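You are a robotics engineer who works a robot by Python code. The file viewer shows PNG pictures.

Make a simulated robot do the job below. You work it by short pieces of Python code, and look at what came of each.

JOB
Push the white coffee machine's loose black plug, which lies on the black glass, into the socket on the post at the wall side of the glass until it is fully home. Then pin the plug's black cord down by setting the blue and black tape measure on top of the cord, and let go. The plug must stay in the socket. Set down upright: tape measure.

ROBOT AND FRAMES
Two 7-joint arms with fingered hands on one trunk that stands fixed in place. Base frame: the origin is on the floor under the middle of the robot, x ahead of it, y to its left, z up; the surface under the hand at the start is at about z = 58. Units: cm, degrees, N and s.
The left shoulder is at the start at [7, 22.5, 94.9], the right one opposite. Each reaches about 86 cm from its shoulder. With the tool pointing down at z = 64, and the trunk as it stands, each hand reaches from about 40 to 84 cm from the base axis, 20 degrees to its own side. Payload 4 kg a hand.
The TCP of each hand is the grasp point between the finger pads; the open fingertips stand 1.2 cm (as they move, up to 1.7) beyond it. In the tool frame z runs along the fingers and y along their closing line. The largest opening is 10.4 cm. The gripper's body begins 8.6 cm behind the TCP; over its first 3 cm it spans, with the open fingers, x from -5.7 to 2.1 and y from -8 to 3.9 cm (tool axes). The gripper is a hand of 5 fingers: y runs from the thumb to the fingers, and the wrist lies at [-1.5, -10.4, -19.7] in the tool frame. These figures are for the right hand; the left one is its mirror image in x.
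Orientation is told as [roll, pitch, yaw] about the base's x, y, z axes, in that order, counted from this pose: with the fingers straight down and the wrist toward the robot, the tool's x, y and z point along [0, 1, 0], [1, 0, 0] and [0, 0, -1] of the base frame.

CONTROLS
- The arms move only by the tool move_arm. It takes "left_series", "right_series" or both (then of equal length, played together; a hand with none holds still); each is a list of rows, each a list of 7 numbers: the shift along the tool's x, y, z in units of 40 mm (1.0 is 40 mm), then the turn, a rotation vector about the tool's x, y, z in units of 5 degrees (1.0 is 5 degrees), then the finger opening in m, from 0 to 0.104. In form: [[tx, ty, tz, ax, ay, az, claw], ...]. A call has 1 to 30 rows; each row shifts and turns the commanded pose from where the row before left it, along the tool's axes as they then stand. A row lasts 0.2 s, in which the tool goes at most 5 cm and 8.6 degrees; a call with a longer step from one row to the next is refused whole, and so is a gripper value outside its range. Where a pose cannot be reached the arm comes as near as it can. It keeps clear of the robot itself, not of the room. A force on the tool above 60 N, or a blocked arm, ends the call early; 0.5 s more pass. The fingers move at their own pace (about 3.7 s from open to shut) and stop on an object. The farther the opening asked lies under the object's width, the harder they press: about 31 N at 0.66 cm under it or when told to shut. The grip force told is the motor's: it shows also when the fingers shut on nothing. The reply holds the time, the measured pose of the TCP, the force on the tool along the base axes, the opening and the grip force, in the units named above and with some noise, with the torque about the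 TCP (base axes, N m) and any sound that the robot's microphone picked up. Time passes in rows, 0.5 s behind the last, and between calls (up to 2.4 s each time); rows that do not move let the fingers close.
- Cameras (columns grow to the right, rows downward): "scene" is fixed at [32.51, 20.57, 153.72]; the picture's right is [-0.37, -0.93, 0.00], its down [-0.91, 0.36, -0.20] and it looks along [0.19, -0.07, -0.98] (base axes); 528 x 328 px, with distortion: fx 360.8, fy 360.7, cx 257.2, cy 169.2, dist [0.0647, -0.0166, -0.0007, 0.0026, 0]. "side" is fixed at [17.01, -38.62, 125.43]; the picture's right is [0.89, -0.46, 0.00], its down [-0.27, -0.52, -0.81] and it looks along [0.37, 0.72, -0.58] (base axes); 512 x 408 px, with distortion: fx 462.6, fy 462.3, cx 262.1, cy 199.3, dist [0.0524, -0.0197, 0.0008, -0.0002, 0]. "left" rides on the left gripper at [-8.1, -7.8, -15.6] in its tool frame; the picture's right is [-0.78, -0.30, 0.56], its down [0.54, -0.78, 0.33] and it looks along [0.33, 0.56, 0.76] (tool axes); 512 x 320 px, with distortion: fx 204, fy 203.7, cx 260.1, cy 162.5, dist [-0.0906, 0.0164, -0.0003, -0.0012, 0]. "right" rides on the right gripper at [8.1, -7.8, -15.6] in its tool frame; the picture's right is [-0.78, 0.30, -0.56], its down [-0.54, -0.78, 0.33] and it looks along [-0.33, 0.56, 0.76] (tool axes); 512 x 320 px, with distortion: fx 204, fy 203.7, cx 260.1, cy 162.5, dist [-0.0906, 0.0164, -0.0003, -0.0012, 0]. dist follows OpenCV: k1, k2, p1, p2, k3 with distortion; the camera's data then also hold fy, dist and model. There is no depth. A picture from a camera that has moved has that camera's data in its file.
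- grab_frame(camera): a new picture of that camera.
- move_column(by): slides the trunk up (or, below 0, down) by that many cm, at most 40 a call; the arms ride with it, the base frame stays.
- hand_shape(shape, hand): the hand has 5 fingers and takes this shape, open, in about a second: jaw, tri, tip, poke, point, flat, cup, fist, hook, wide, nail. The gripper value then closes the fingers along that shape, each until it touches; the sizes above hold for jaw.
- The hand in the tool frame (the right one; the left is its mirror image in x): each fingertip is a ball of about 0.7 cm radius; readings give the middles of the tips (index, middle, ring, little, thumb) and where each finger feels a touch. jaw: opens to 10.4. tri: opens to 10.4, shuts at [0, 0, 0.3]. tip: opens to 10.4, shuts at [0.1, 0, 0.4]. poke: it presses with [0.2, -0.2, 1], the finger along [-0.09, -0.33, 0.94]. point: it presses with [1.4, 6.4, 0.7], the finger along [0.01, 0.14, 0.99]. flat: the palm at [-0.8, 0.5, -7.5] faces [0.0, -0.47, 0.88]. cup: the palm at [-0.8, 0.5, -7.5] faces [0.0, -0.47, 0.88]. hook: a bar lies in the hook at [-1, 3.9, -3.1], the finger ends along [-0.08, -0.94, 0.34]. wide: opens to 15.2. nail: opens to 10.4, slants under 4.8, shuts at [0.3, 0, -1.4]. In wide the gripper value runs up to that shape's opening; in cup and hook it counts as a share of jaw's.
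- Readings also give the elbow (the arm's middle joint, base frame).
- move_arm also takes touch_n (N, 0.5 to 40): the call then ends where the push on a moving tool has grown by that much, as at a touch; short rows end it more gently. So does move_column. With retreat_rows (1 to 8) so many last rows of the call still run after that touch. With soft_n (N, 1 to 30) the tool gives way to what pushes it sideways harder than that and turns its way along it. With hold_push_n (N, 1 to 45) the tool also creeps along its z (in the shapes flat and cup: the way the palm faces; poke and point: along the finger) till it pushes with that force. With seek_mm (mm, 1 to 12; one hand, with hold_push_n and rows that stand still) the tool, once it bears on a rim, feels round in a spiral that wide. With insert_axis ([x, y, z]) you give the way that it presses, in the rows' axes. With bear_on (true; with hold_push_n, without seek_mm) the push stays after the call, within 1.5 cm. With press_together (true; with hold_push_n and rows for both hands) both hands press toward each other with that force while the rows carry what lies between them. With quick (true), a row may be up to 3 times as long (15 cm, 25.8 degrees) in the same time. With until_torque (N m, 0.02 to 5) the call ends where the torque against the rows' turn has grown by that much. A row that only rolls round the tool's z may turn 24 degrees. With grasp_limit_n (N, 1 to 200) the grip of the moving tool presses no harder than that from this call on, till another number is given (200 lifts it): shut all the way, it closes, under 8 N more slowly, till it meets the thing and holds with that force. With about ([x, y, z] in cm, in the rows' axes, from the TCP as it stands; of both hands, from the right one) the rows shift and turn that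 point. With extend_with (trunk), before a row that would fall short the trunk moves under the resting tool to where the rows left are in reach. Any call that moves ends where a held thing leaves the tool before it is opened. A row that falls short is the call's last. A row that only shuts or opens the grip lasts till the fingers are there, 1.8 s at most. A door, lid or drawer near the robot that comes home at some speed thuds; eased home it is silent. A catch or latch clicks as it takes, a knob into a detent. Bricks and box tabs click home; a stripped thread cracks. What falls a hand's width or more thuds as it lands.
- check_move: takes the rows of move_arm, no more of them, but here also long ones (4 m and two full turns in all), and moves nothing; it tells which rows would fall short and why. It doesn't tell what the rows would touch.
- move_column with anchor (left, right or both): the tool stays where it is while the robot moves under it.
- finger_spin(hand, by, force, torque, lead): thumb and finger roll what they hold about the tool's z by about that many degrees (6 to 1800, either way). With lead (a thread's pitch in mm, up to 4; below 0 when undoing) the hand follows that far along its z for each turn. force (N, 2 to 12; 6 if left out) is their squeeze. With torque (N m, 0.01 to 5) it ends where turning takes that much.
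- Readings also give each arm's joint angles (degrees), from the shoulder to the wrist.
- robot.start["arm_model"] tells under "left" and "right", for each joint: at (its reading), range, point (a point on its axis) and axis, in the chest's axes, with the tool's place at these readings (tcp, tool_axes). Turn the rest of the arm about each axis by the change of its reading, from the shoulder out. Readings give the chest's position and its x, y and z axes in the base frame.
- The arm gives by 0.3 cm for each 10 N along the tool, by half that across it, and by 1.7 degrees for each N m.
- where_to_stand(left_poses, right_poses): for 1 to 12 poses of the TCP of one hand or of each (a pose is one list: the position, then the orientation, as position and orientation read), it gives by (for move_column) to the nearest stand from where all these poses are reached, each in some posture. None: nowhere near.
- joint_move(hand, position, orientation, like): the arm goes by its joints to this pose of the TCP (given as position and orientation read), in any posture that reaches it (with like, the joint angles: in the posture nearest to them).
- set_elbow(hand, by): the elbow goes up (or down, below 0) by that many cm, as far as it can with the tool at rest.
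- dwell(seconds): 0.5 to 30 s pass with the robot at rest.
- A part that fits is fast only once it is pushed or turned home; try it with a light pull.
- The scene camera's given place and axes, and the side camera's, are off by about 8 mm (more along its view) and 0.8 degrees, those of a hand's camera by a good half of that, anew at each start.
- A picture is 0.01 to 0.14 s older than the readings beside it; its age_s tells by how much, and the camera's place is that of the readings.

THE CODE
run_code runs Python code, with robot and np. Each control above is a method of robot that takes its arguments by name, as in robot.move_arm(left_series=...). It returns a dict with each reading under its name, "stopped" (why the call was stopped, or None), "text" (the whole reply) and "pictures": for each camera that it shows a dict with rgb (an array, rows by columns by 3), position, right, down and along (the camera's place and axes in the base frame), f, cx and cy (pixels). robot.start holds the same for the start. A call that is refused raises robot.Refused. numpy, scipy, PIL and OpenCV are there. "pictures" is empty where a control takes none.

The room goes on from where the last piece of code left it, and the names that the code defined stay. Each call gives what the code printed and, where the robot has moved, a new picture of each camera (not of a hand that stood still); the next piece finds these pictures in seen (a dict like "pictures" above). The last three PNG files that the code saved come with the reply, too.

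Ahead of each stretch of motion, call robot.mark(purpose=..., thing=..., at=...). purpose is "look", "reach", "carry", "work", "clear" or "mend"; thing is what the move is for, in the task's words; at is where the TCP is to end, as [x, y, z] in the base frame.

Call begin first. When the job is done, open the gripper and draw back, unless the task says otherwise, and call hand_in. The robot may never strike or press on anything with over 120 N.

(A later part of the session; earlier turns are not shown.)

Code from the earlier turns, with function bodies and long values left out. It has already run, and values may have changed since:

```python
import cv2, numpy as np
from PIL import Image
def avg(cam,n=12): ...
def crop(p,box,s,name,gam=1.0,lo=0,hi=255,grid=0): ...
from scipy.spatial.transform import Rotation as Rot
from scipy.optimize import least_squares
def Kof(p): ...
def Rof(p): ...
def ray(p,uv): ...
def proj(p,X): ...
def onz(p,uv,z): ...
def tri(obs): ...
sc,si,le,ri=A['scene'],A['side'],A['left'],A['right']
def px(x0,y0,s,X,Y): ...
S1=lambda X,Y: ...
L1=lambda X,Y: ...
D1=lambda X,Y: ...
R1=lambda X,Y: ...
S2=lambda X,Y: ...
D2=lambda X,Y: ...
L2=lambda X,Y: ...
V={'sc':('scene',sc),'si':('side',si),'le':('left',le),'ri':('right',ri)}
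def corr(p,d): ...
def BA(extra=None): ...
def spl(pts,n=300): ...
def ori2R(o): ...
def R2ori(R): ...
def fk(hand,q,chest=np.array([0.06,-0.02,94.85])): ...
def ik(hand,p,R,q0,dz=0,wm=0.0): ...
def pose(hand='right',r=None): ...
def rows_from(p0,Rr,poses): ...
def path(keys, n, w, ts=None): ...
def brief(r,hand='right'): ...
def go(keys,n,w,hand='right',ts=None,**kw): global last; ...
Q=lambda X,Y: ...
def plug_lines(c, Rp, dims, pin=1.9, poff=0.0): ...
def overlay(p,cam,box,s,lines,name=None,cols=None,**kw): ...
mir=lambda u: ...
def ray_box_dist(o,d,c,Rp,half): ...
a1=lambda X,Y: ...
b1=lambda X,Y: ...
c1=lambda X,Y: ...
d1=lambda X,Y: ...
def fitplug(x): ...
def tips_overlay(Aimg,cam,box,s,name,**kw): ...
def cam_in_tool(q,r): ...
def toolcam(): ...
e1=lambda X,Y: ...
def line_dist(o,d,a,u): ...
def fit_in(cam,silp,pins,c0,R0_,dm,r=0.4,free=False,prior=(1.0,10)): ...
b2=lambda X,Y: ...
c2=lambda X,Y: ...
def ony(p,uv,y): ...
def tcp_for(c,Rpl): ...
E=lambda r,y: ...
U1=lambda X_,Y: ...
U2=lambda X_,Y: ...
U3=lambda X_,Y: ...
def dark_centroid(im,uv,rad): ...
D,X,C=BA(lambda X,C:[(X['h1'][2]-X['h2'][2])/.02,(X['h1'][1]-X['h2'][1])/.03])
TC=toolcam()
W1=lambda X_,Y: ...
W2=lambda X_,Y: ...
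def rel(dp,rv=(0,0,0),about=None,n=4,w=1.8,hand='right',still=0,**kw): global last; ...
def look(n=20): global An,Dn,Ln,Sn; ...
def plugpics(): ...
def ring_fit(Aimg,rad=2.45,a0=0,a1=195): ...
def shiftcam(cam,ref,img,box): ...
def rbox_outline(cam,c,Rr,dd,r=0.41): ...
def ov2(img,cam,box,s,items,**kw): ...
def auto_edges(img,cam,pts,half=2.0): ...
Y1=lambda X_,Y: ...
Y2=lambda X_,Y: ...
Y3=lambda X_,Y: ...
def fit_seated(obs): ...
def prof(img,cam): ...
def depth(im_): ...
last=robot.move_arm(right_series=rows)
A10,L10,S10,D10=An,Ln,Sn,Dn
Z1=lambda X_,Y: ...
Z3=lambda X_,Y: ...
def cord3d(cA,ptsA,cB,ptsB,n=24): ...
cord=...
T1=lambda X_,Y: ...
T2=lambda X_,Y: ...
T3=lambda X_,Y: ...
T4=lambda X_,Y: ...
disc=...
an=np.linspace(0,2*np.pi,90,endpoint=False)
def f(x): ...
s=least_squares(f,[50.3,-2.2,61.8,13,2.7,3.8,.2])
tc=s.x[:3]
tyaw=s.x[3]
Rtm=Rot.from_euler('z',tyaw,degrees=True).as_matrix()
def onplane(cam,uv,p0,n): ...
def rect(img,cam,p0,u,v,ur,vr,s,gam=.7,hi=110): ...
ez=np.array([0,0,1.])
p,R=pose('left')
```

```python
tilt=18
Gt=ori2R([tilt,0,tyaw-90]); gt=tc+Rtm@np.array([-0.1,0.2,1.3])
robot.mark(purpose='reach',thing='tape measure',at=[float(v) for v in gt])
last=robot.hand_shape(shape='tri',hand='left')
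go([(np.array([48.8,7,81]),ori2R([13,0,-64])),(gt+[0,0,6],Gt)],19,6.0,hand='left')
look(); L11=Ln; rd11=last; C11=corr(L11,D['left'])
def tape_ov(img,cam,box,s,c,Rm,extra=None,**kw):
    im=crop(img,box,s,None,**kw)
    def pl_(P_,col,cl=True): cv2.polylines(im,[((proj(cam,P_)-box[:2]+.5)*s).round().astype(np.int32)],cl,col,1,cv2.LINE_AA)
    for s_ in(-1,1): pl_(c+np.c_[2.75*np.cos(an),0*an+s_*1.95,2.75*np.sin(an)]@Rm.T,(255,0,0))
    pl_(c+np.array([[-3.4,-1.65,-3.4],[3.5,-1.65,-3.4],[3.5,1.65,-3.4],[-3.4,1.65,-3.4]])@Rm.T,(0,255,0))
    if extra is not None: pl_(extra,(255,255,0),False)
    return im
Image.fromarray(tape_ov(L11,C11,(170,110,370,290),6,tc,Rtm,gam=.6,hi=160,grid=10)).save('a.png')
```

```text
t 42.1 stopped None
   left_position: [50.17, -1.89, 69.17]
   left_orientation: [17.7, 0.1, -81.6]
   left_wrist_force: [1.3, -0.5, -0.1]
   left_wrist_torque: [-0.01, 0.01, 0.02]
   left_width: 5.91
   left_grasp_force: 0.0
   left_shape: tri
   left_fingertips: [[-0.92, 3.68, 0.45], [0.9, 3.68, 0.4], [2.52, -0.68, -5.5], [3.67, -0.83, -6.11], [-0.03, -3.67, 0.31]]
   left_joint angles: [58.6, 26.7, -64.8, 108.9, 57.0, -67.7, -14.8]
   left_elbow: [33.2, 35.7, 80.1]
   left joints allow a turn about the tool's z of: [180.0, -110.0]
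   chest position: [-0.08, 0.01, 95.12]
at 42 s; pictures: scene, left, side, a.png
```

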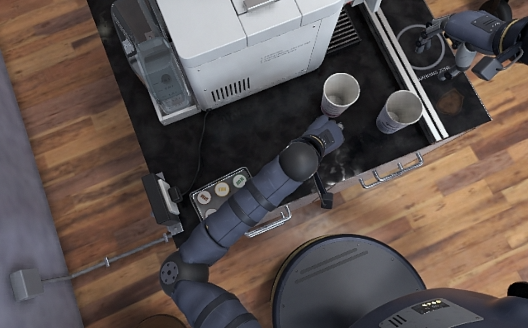

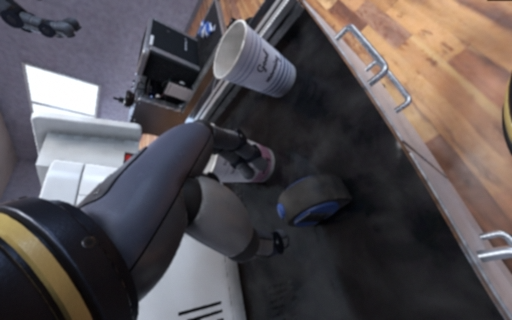

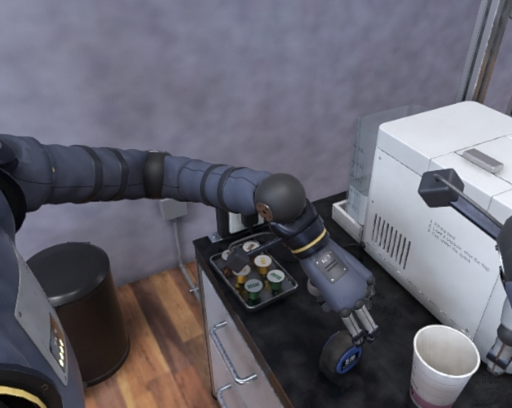

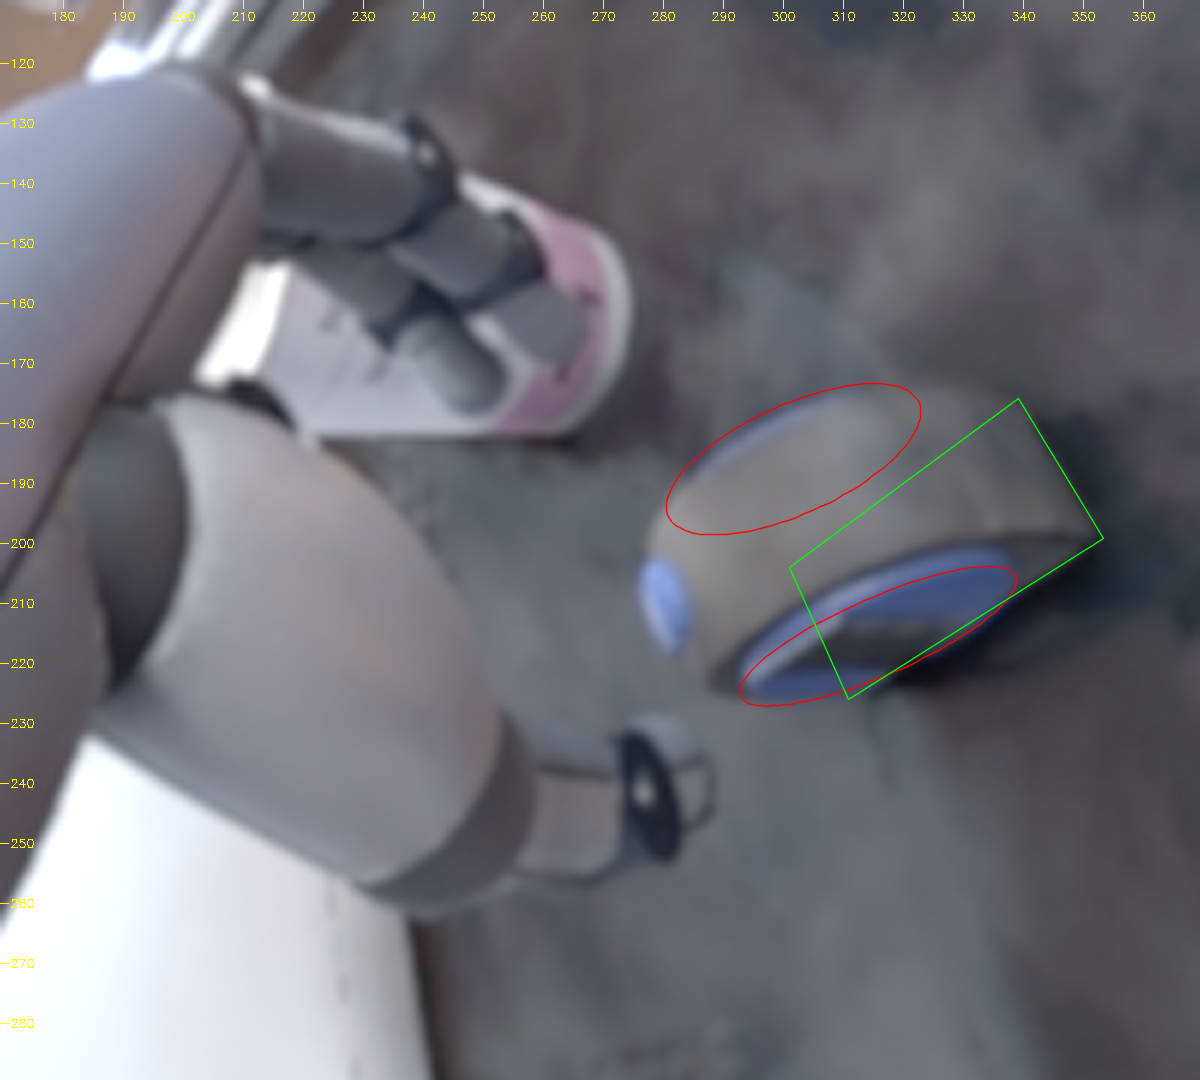

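```python
gt=tc+Rtm@np.array([-0.1,0.15,1.3])
p,R=pose('left')
ps=path([(p,R),(gt,Gt)],6,5.6)+[(gt,Gt,5.6)]
last=robot.move_arm(left_series=rows_from(p,R,ps)+[[0,0,0,0,0,0,0.027]]*3); brief(last,'left')
look(); L12=Ln; rd12=last; C12=corr(L12,D['left'])
Image.fromarray(tape_ov(L12,C12,(170,110,370,290),5,tc,Rtm,gam=.6,hi=160,grid=10)).save('a.png')
Image.fromarray(np.hstack([tape_ov(Dn,C['si'],(300,290,390,400),7,tc,Rtm,gam=.6,hi=160,grid=10),tape_ov(An,C['r10'],(45,110,135,220),7,tc,Rtm,gam=.6,hi=160,grid=10)])).save('b.png')
```

```text
t 45.2 stopped None
   left_position: [50.25, -2.01, 63.17]
   left_orientation: [18.1, -0.2, -81.5]
   left_wrist_force: [-0.1, -0.2, 0.1]
   left_mean force: [0.12, -0.06, 0.16]
   left_wrist_torque: [0.0, 0.0, 0.0]
   left_width: 2.88
   left_grasp_force: 5.7
   left_shape: tri
   left_fingertips: [[-0.83, 2.19, 0.4], [0.9, 2.16, 0.43], [2.5, -0.7, -6.49], [3.68, -0.62, -7.05], [0.02, -2.09, 0.27]]
   left_touch: [[-0.95, 1.54, 0.4], [0.9, 1.58, 0.4], -, -, [-0.01, -1.57, 0.28]]
   left_joint angles: [52.8, 26.9, -67.7, 105.8, 51.6, -61.0, -17.2]
   left_elbow: [31.9, 35.8, 77.12]
   left joints allow a turn about the tool's z of: [180.0, -120.0]
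   chest position: [-0.08, 0.01, 95.12]
at 45 s; pictures: scene, left, side, a.png, b.png
```

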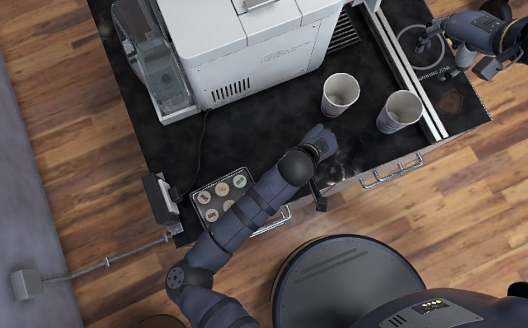

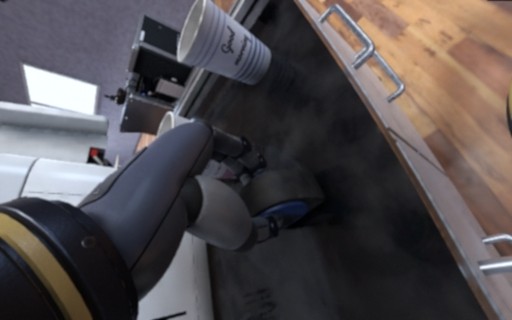

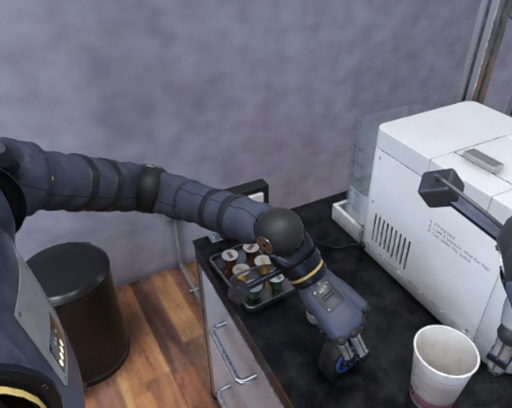

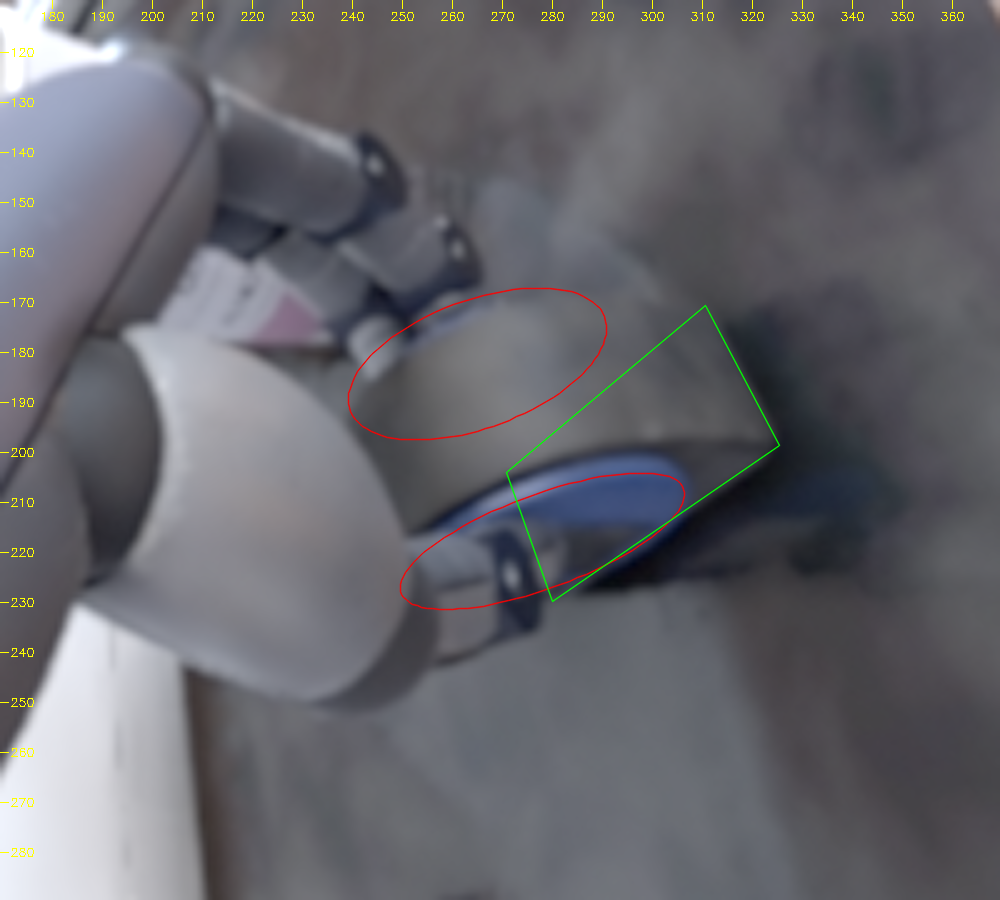

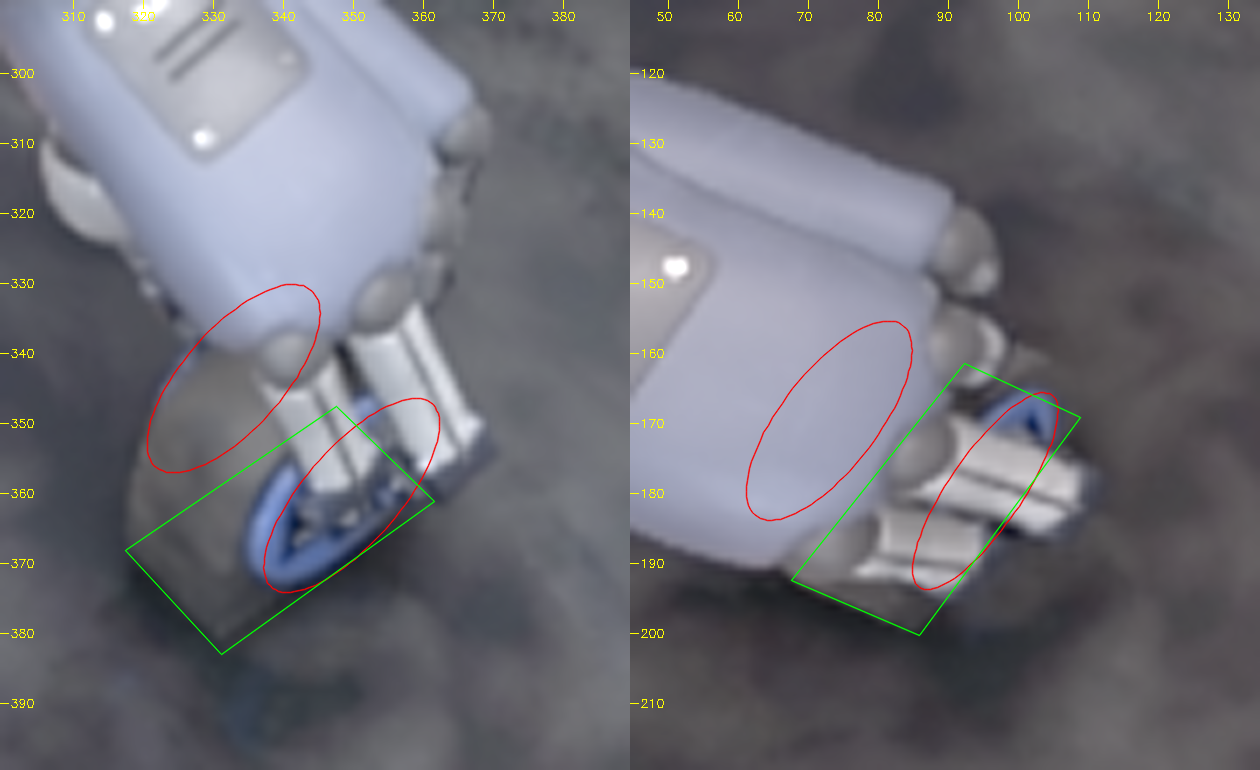

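```python
p,R=pose('left')
tin=R.T@(tc-p); Rin=R.T@Rtm; z_rest=p[2]
def tcp_t(c,yaw,pitch=0):
    Rm=Rot.from_euler('ZY',[yaw,pitch],degrees=True).as_matrix(); Rr=Rm@Rin.T; return np.array(c,float)-Rr@tin,Rr
keys=[(p,R),tcp_t(tc+[0.3,0.4,3.2],10),tcp_t([61.5,12.5,tc[2]+5],40),tcp_t([64.85,22.4,tc[2]+2.6],55)]
rows=[[0,0,0,0,0,0,0.02]]*2+rows_from(p,R,path(keys,17,2.0))
print(np.linalg.norm(np.array(rows)[:,:3],axis=1).max(),np.linalg.norm(np.array(rows)[:,3:6],axis=1).max())
robot.mark(purpose='carry',thing='tape measure onto the cord',at=[float(v) for v in keys[-1][0]-[0,0,2.2]])
last=robot.move_arm(left_series=rows+[[0,0,0,0,0,0,0.02]]*2); brief(last,'left')
def tapepics():
    global Cn,tcw,Rtw
    look(); Cn=corr(Ln,D['left']); p,R=pose('left'); tcw=p+R@tin; Rtw=R@Rin
    Image.fromarray(tape_ov(Ln,Cn,(190,90,400,300),5,tcw,Rtw,gam=.6,hi=110,grid=10)).save('a.png')
    Image.fromarray(tape_ov(Dn,C['si'],(260,170,390,280),8,tcw,Rtw,gam=.6,hi=140,grid=10)).save('b.png')
    Image.fromarray(np.hstack([tape_ov(An,C['r10'],(0,0,110,110),6,tcw,Rtw,gam=.6,hi=140,grid=10),tape_ov(Sn,C['sc'],(160,80,260,190),6,tcw,Rtw,gam=.6,hi=160,grid=10)])).save('c.png')
tapepics()
```

```text
0.7203957503161194 0.7894351446244704
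t 49.7 stopped None
   left_position: [64.79, 22.44, 65.73]
   left_orientation: [18.3, 0.2, -35.1]
   left_wrist_force: [0.4, 0.6, -3.0]
   left_mean force: [0.01, 0.71, -2.46]
   left_wrist_torque: [0.02, 0.0, 0.01]
   left_width: 2.45
   left_grasp_force: 21.2
   left_shape: tri
   left_fingertips: [[-0.76, 2.11, 0.44], [0.79, 2.1, 0.42], [2.47, -0.42, -6.48], [3.56, -0.55, -6.87], [-0.02, -1.98, 0.33]]
   left_touch: [[-0.88, 1.64, 0.48], [0.75, 1.55, 0.4], -, -, [-0.08, -1.65, 0.27]]
   left_joint angles: [54.6, 41.1, -55.4, 91.4, 44.2, -63.4, 2.0]
   left_elbow: [28.66, 42.82, 80.54]
   left joints allow a turn about the tool's z of: [110.0, -180.0]
   chest position: [-0.04, 0.04, 95.03]
at 50 s; pictures: scene, left, side, a.png, b.png, c.png
```

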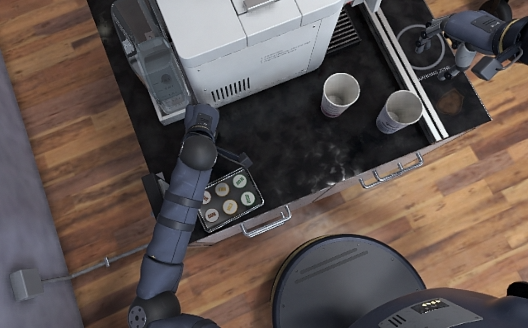

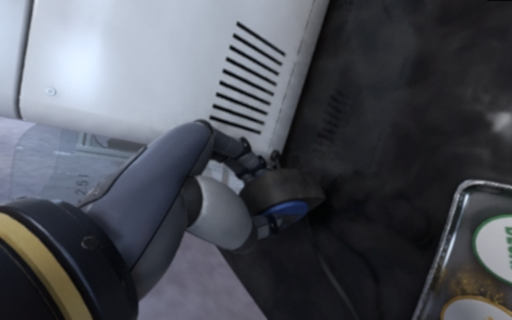

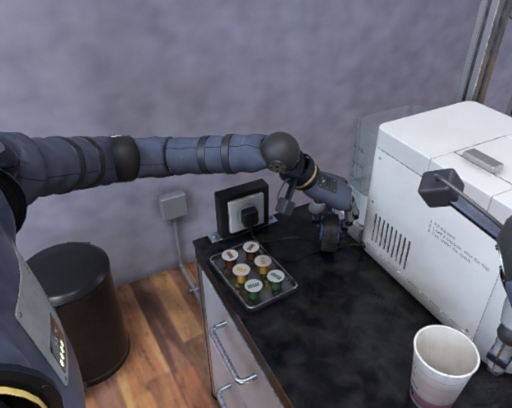

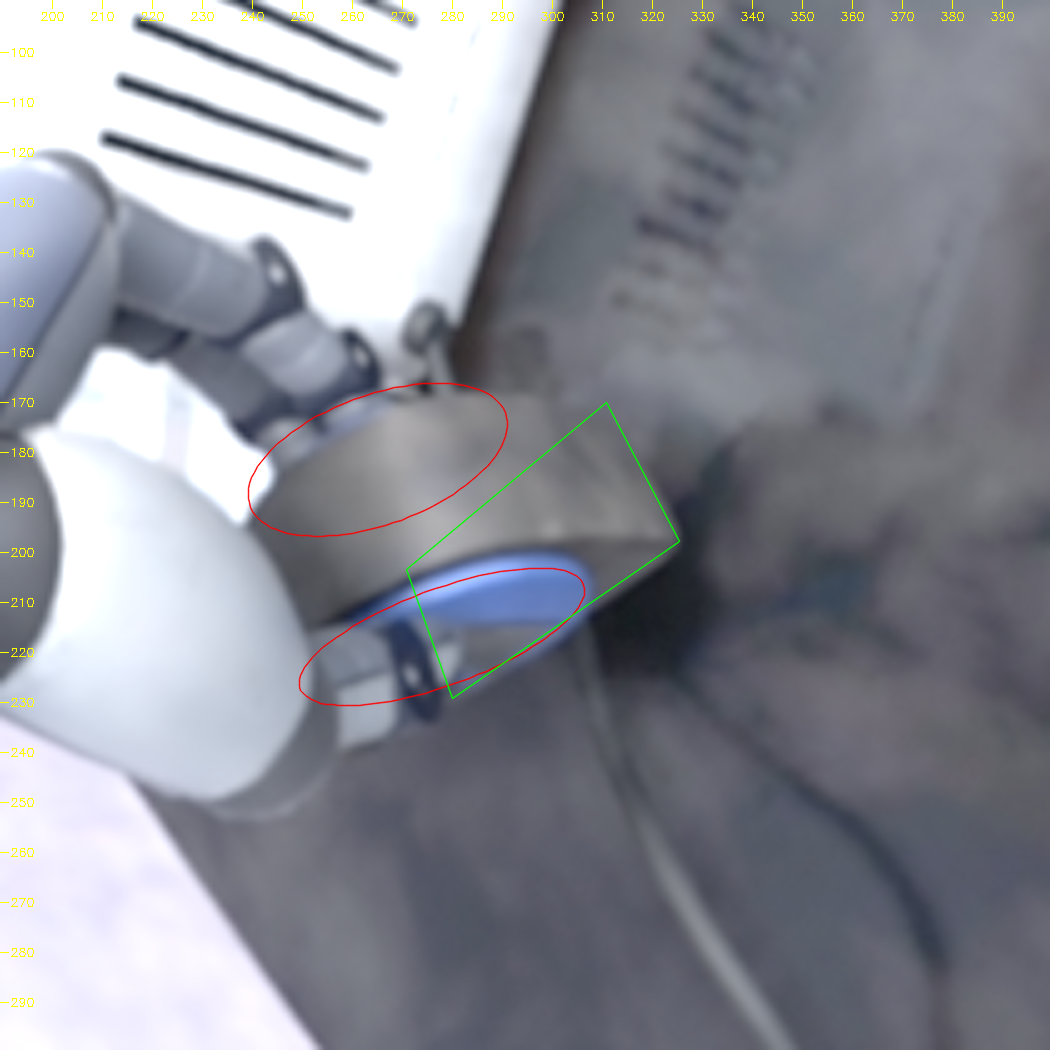

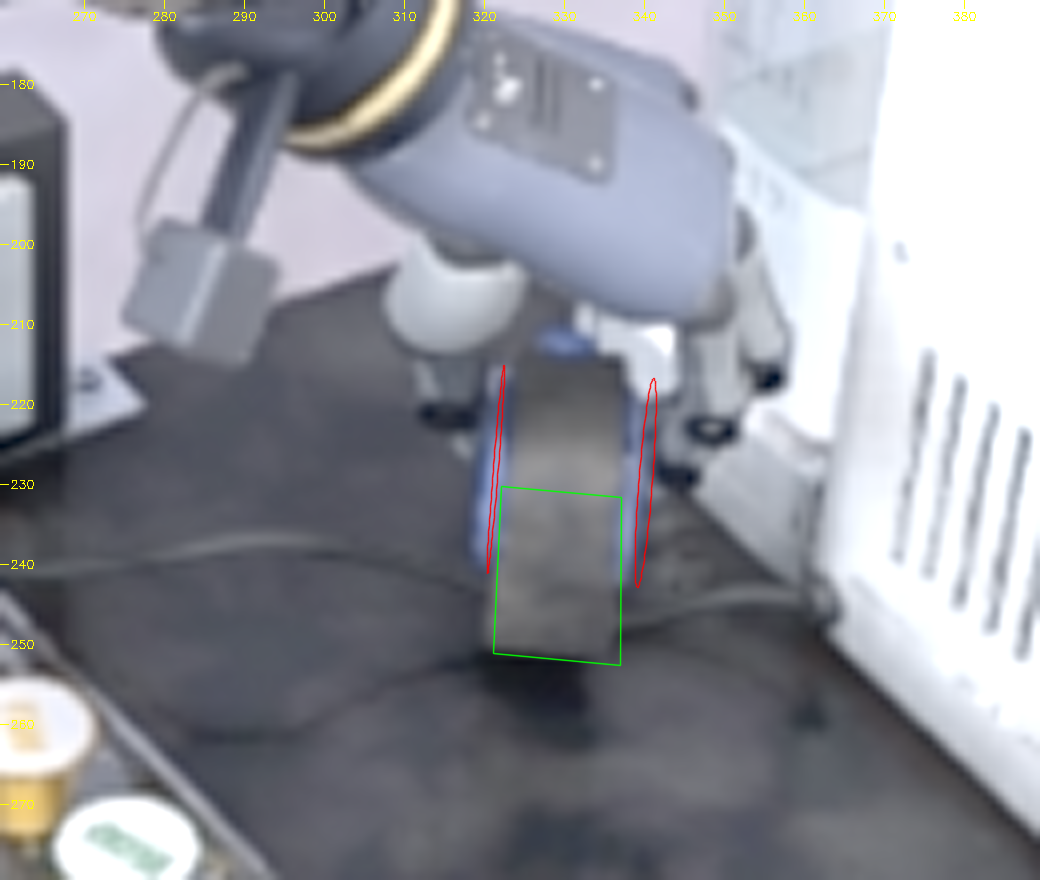

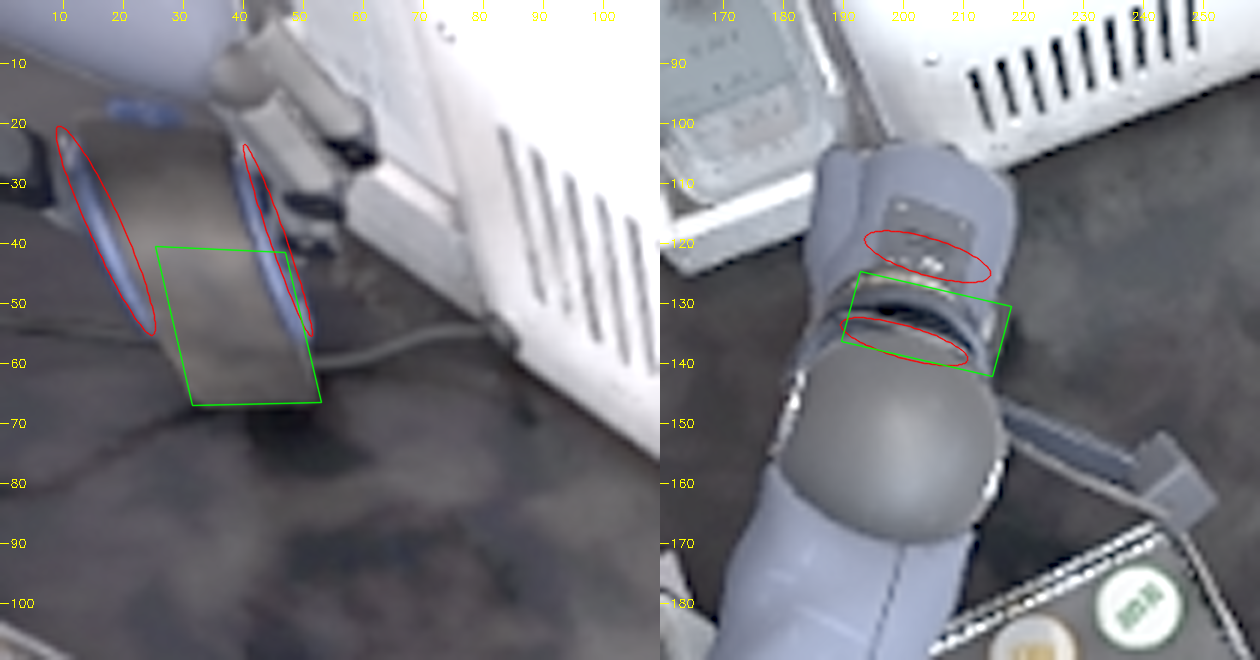

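```python
print(((cord[4:10,:3]-tcw)@Rtw))
p,R=pose('left')
k=[tcp_t([64.9,22.4,tc[2]+h],55,pt_) for h,pt_ in [(2.2,-1.5),(1.7,-3.2),(1.25,-4.6),(0.95,-5),(0.7,-5),(0.5,-5),(0.35,-5),(0.22,-5),(0.1,-5)]]
robot.mark(purpose='carry',thing='tape measure onto the cord',at=[float(v) for v in k[-3][0]])
last=robot.move_arm(left_series=rows_from(p,R,[(a,b,2.0) for a,b in k])+[[0,0,0,0,0,0,0.02]]*3,touch_n=4); brief(last,'left')
tapepics(); print(tcw-tc)
```

```text
[[ 1.15 -2.75 -5.53]
 [ 1.02 -1.67 -5.68]
 [ 0.92 -0.52 -5.56]
 [ 0.85  0.69 -5.21]
 [ 0.74  1.91 -4.74]
 [ 0.52  3.15 -4.14]]
t 52.1 stopped stopped in row 10 (left hand): the force on the tool changed by as much as was asked; the commanded pose now lies on the row's line, as far along as the tool got
   left_position: [64.79, 22.09, 63.57]
   left_orientation: [23.2, -0.5, -34.7]
   left_wrist_force: [1.3, -0.4, 0.6]
   left_wrist_torque: [0.02, 0.03, 0.01]
   left_width: 2.41
   left_grasp_force: 21.8
   left_shape: tri
   left_fingertips: [[-0.91, 2.1, 0.46], [1.07, 1.98, 0.34], [2.47, -0.42, -6.48], [3.56, -0.55, -6.87], [-0.12, -2.15, 0.37]]
   left_touch: [[-0.89, 1.64, 0.48], [0.99, 1.62, 0.49], -, -, [-0.12, -1.59, 0.34]]
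   left_joint angles: [52.1, 40.2, -57.2, 92.6, 35.8, -61.8, 5.3]
   left_elbow: [28.73, 42.64, 79.71]
   left joints allow a turn about the tool's z of: [120.0, -180.0]
   chest position: [-0.08, 0.01, 95.03]
   stopped in row 10 (left hand): the force on the tool changed by as much as was asked; the commanded pose now lies on the row's line, as far along as the tool got
[14.61 24.26  0.41]
at 52 s; pictures: scene, left, side, a.png, b.png, c.png
```

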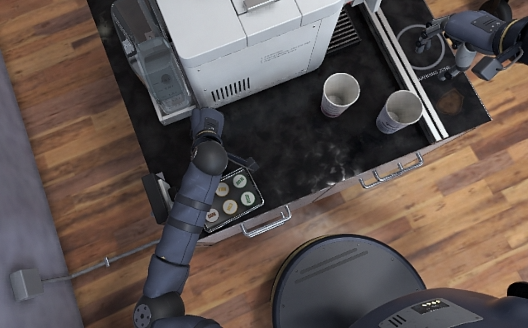

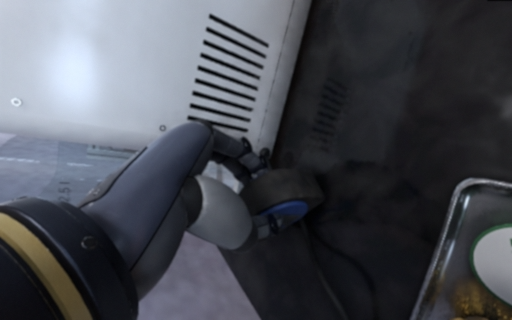

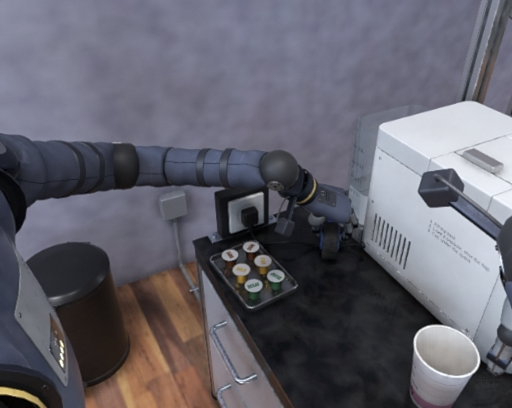

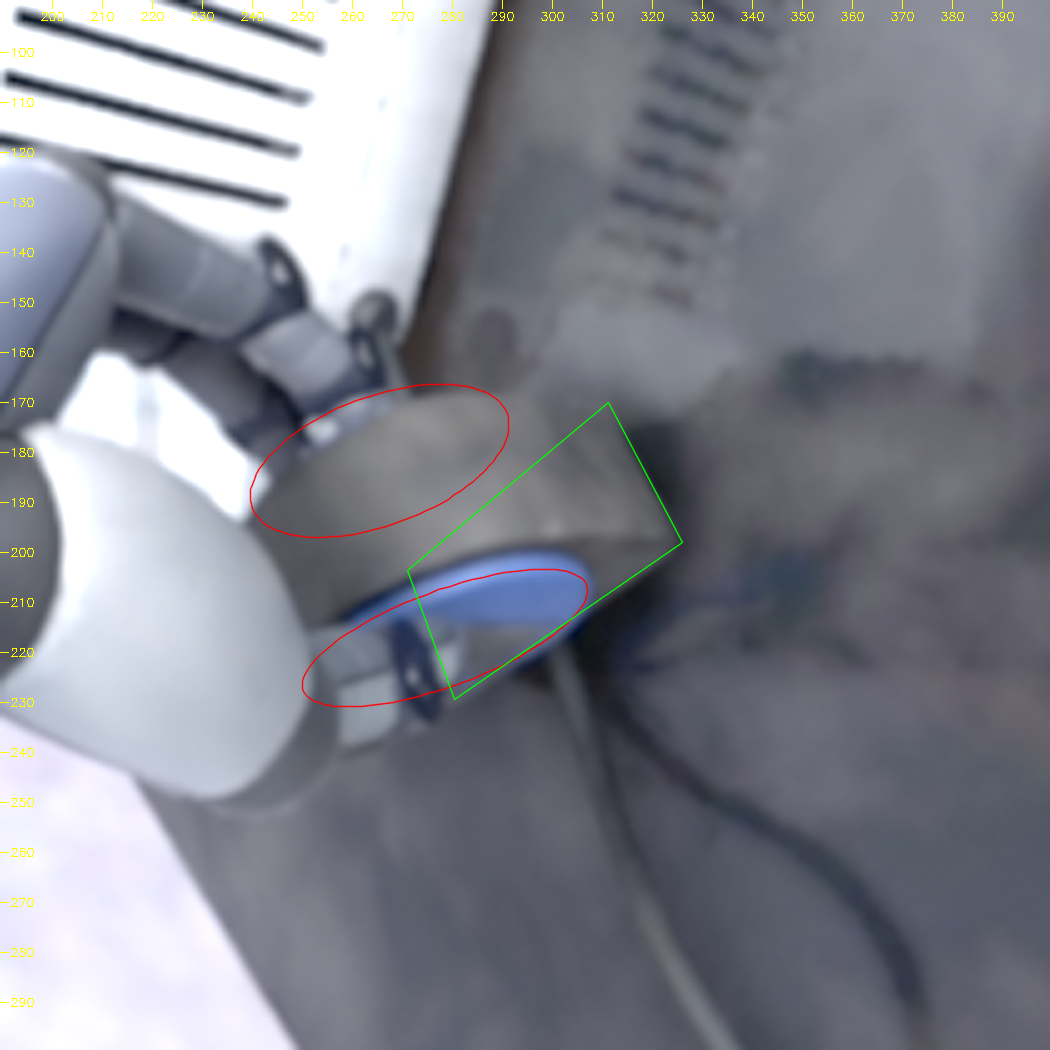

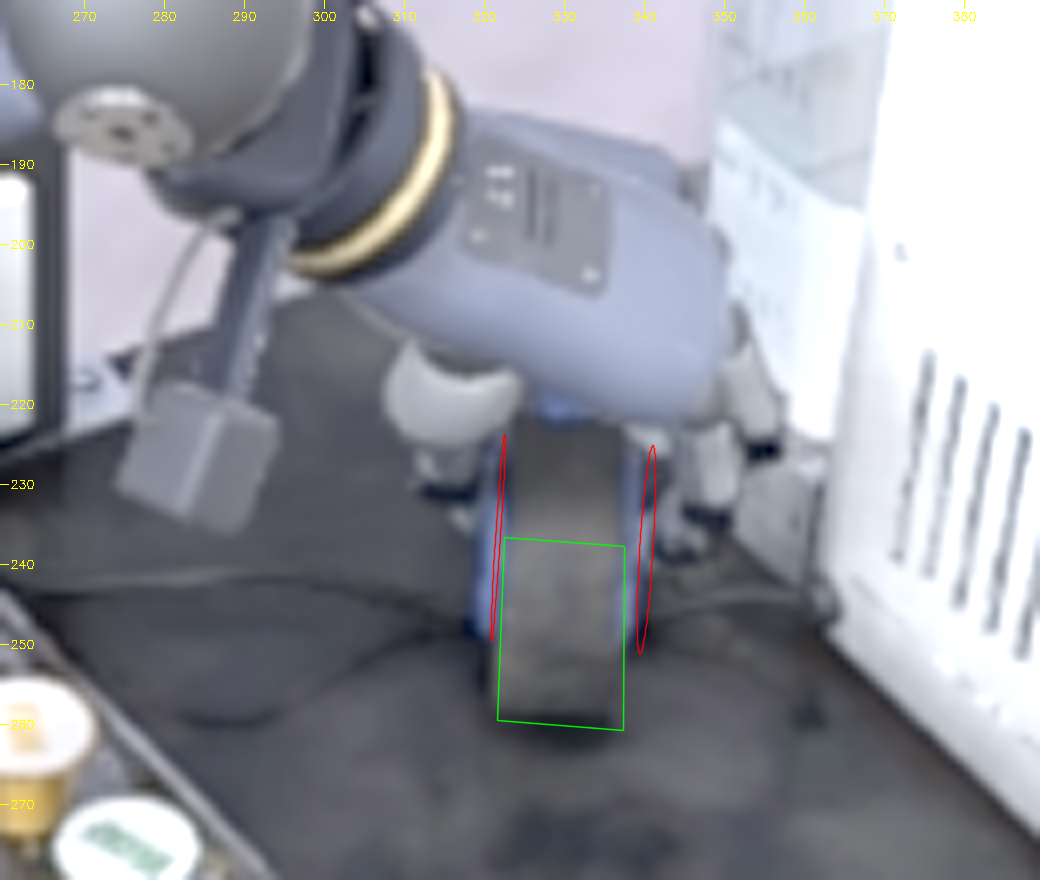

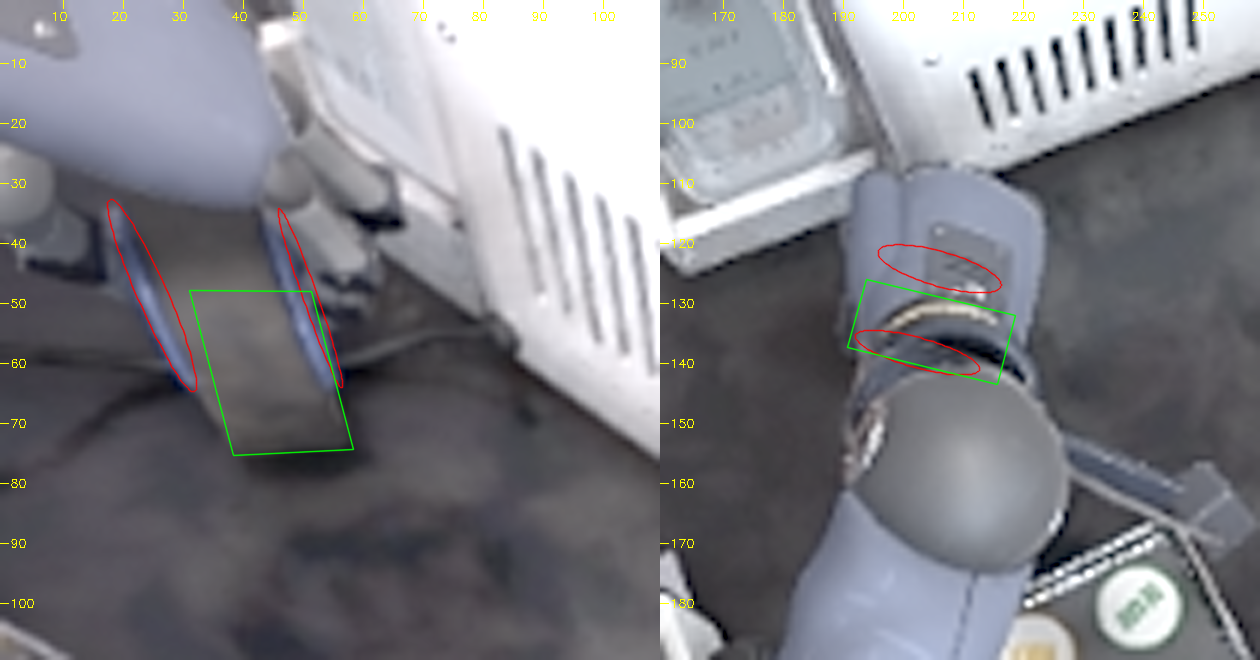

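```python
robot.mark(purpose='clear',thing='tape measure',at=[50.,33.,90.])
last=robot.move_arm(left_series=[[0,0,0,0,0,0,0.032],[0,0,0,0,0,0,0.05]]); brief(last,'left')
tapepics()
```

```text
t 53.6 stopped None
   left_position: [64.81, 22.13, 63.52]
   left_orientation: [23.0, -0.5, -34.7]
   left_wrist_force: [-0.3, -0.4, -0.5]
   left_mean force: [0.33, -0.46, 0.1]
   left_wrist_torque: [0.0, 0.01, -0.03]
   left_width: 5.03
   left_grasp_force: 0.1
   left_shape: tri
   left_fingertips: [[-0.92, 3.2, 0.43], [0.8, 3.25, 0.39], [2.5, -0.72, -5.58], [3.59, -0.78, -6.22], [0.0, -3.26, 0.31]]
   left_joint angles: [52.1, 40.2, -57.2, 92.5, 35.8, -61.7, 5.2]
   left_elbow: [28.73, 42.64, 79.71]
   left joints allow a turn about the tool's z of: [120.0, -180.0]
   chest position: [-0.07, 0.02, 95.03]
at 54 s; pictures: scene, left, side, a.png, b.png, c.png
```

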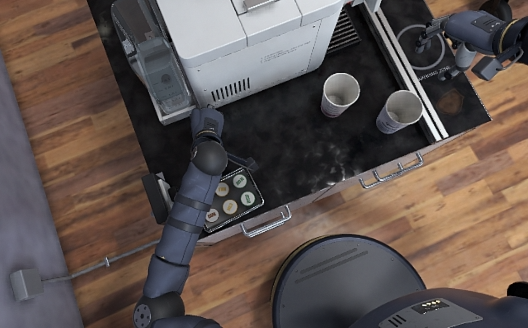

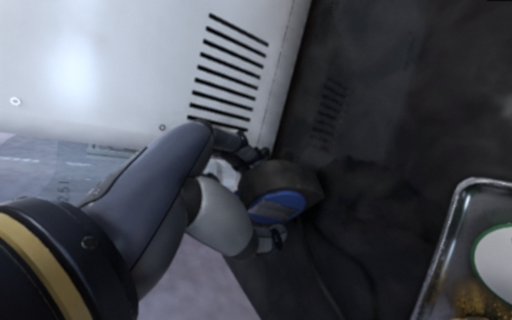

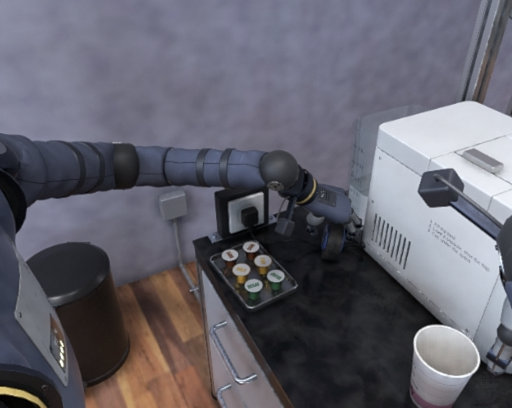

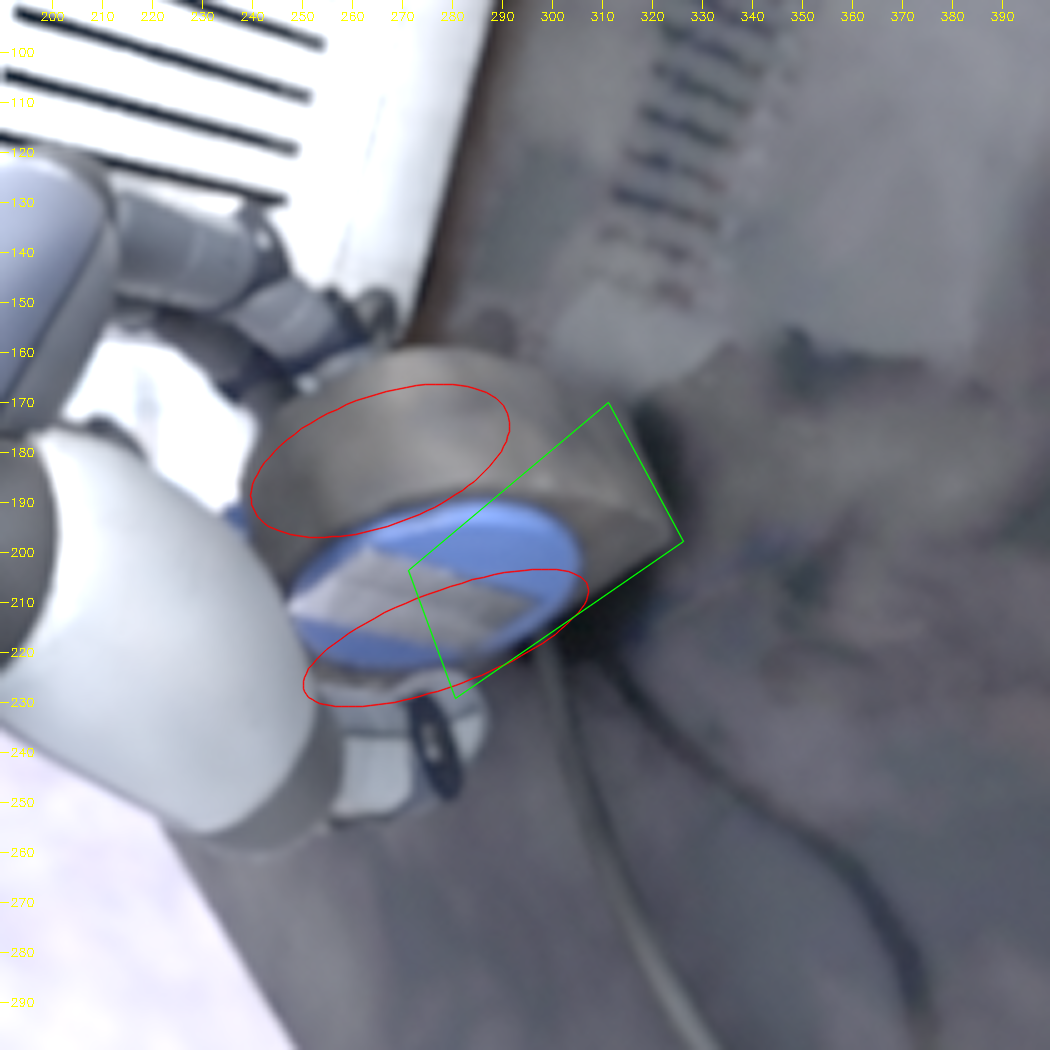

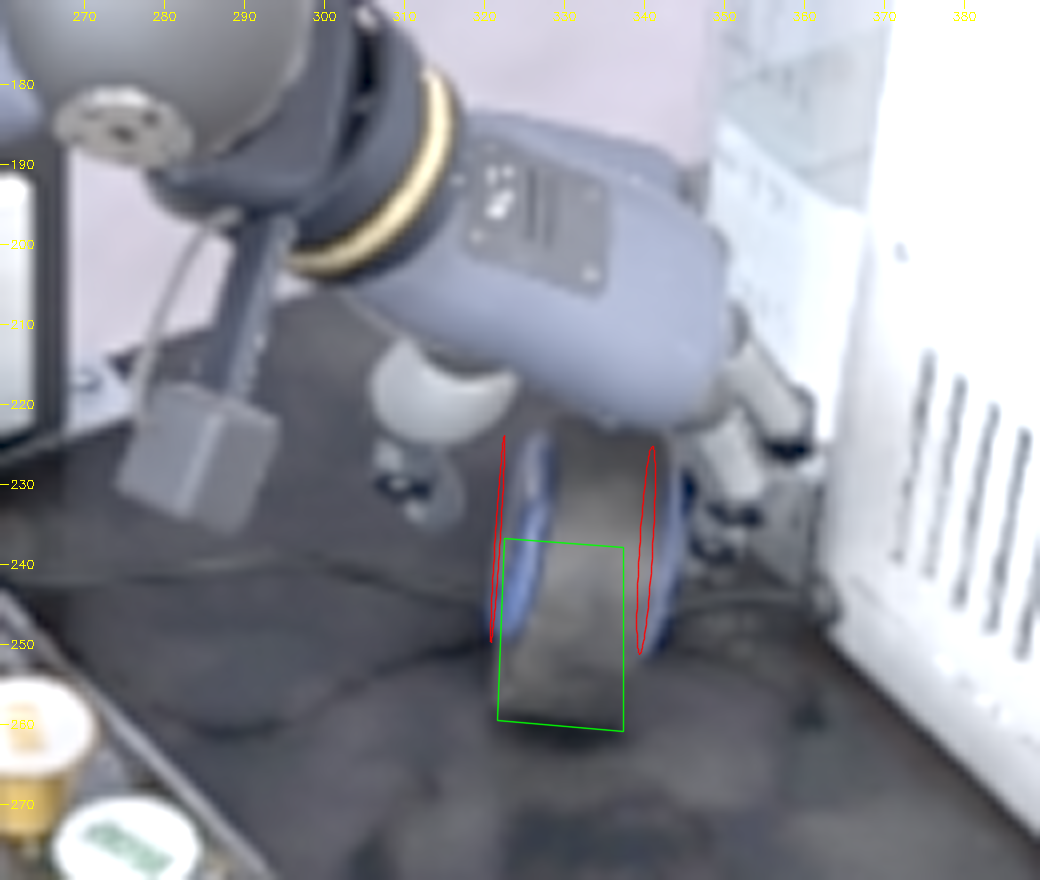

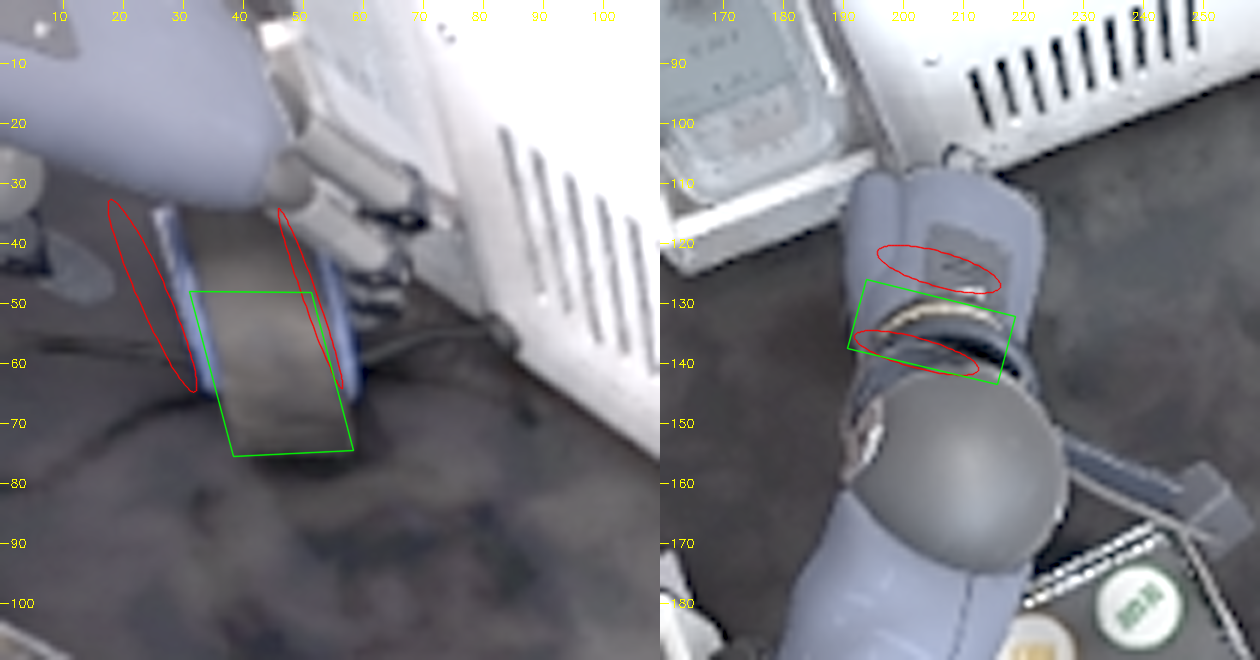

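```python
L14,D14,A14,C14=Ln,Dn,An,Cn
from scipy.spatial import ConvexHull
K1=lambda X_,Y:px(190,90,5,X_,Y)
def fit_disc(cam,pts,c0,R0_,prior):
    def f(x):
        Rr=R0_@Rot.from_rotvec(np.radians(x[3:])).as_matrix(); base=c0+R0_@(np.array([0,0,-3.4])+x[:3]); c=base+Rr[:,2]*3.4
        P_=np.vstack([c+np.c_[2.75*np.cos(an),0*an+yy,2.75*np.sin(an)]@Rr.T for yy in(1.65,1.95)]); eq=ConvexHull(proj(cam,P_)).equations
        return np.r_[[(eq[:,:2]@np.array(uv)+eq[:,2]).max() for uv in pts],x/prior]
    s=least_squares(f,np.zeros(6)); print(s.x,np.abs(s.fun[:-6]).mean()); return s.x
fit_disc(Cn,[K1(*u) for u in [(300,580),(350,540),(420,507),(490,498),(550,515),(583,560),(560,605),(500,645),(420,667),(340,665)]],tcw,Rtw,np.array([.3,.3,.3,20,2,4]))
# refine the unloaded cord by ridge brightness in four views
from scipy.ndimage import gaussian_filter
cl10=shiftcam(C['le'],le,L10,(300,175,337,255))
seg=cord[:12,:3]; ss=np.r_[0,np.cumsum(np.linalg.norm(np.diff(seg,axis=0),axis=1))]
u=np.array([-0.87,0.493,0]); p0=np.array([66.79,22.39,58.45])
Image.fromarray(np.vstack([rect(D10,C['si'],p0,-u,ez,(-10,6),(-3,4),60,hi=70),rect(A10,C['r10'],p0,-u,ez,(-10,6),(-3,4),60,hi=70),rect(D14,C['si'],p0,-u,ez,(-10,6),(-3,4),60,hi=70)])).save('a.png')
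v=np.array([0.493,0.87,0])
Image.fromarray(np.vstack([rect(S10,C['sc'],p0+[0,0,.4],-u,v,(-10,6),(-3,4),60,hi=70),rect(L10,cl10,p0+[0,0,.4],-u,v,(-10,6),(-3,4),60,hi=70)])).save('b.png')
```

```text
[-0.19 -0.21 -0.16  8.53 -0.5   1.25] 0.28082200911817806
shift [ 0.21 -0.1 ] 0.98992104311717
at 54 s; pictures: a.png, b.png
```

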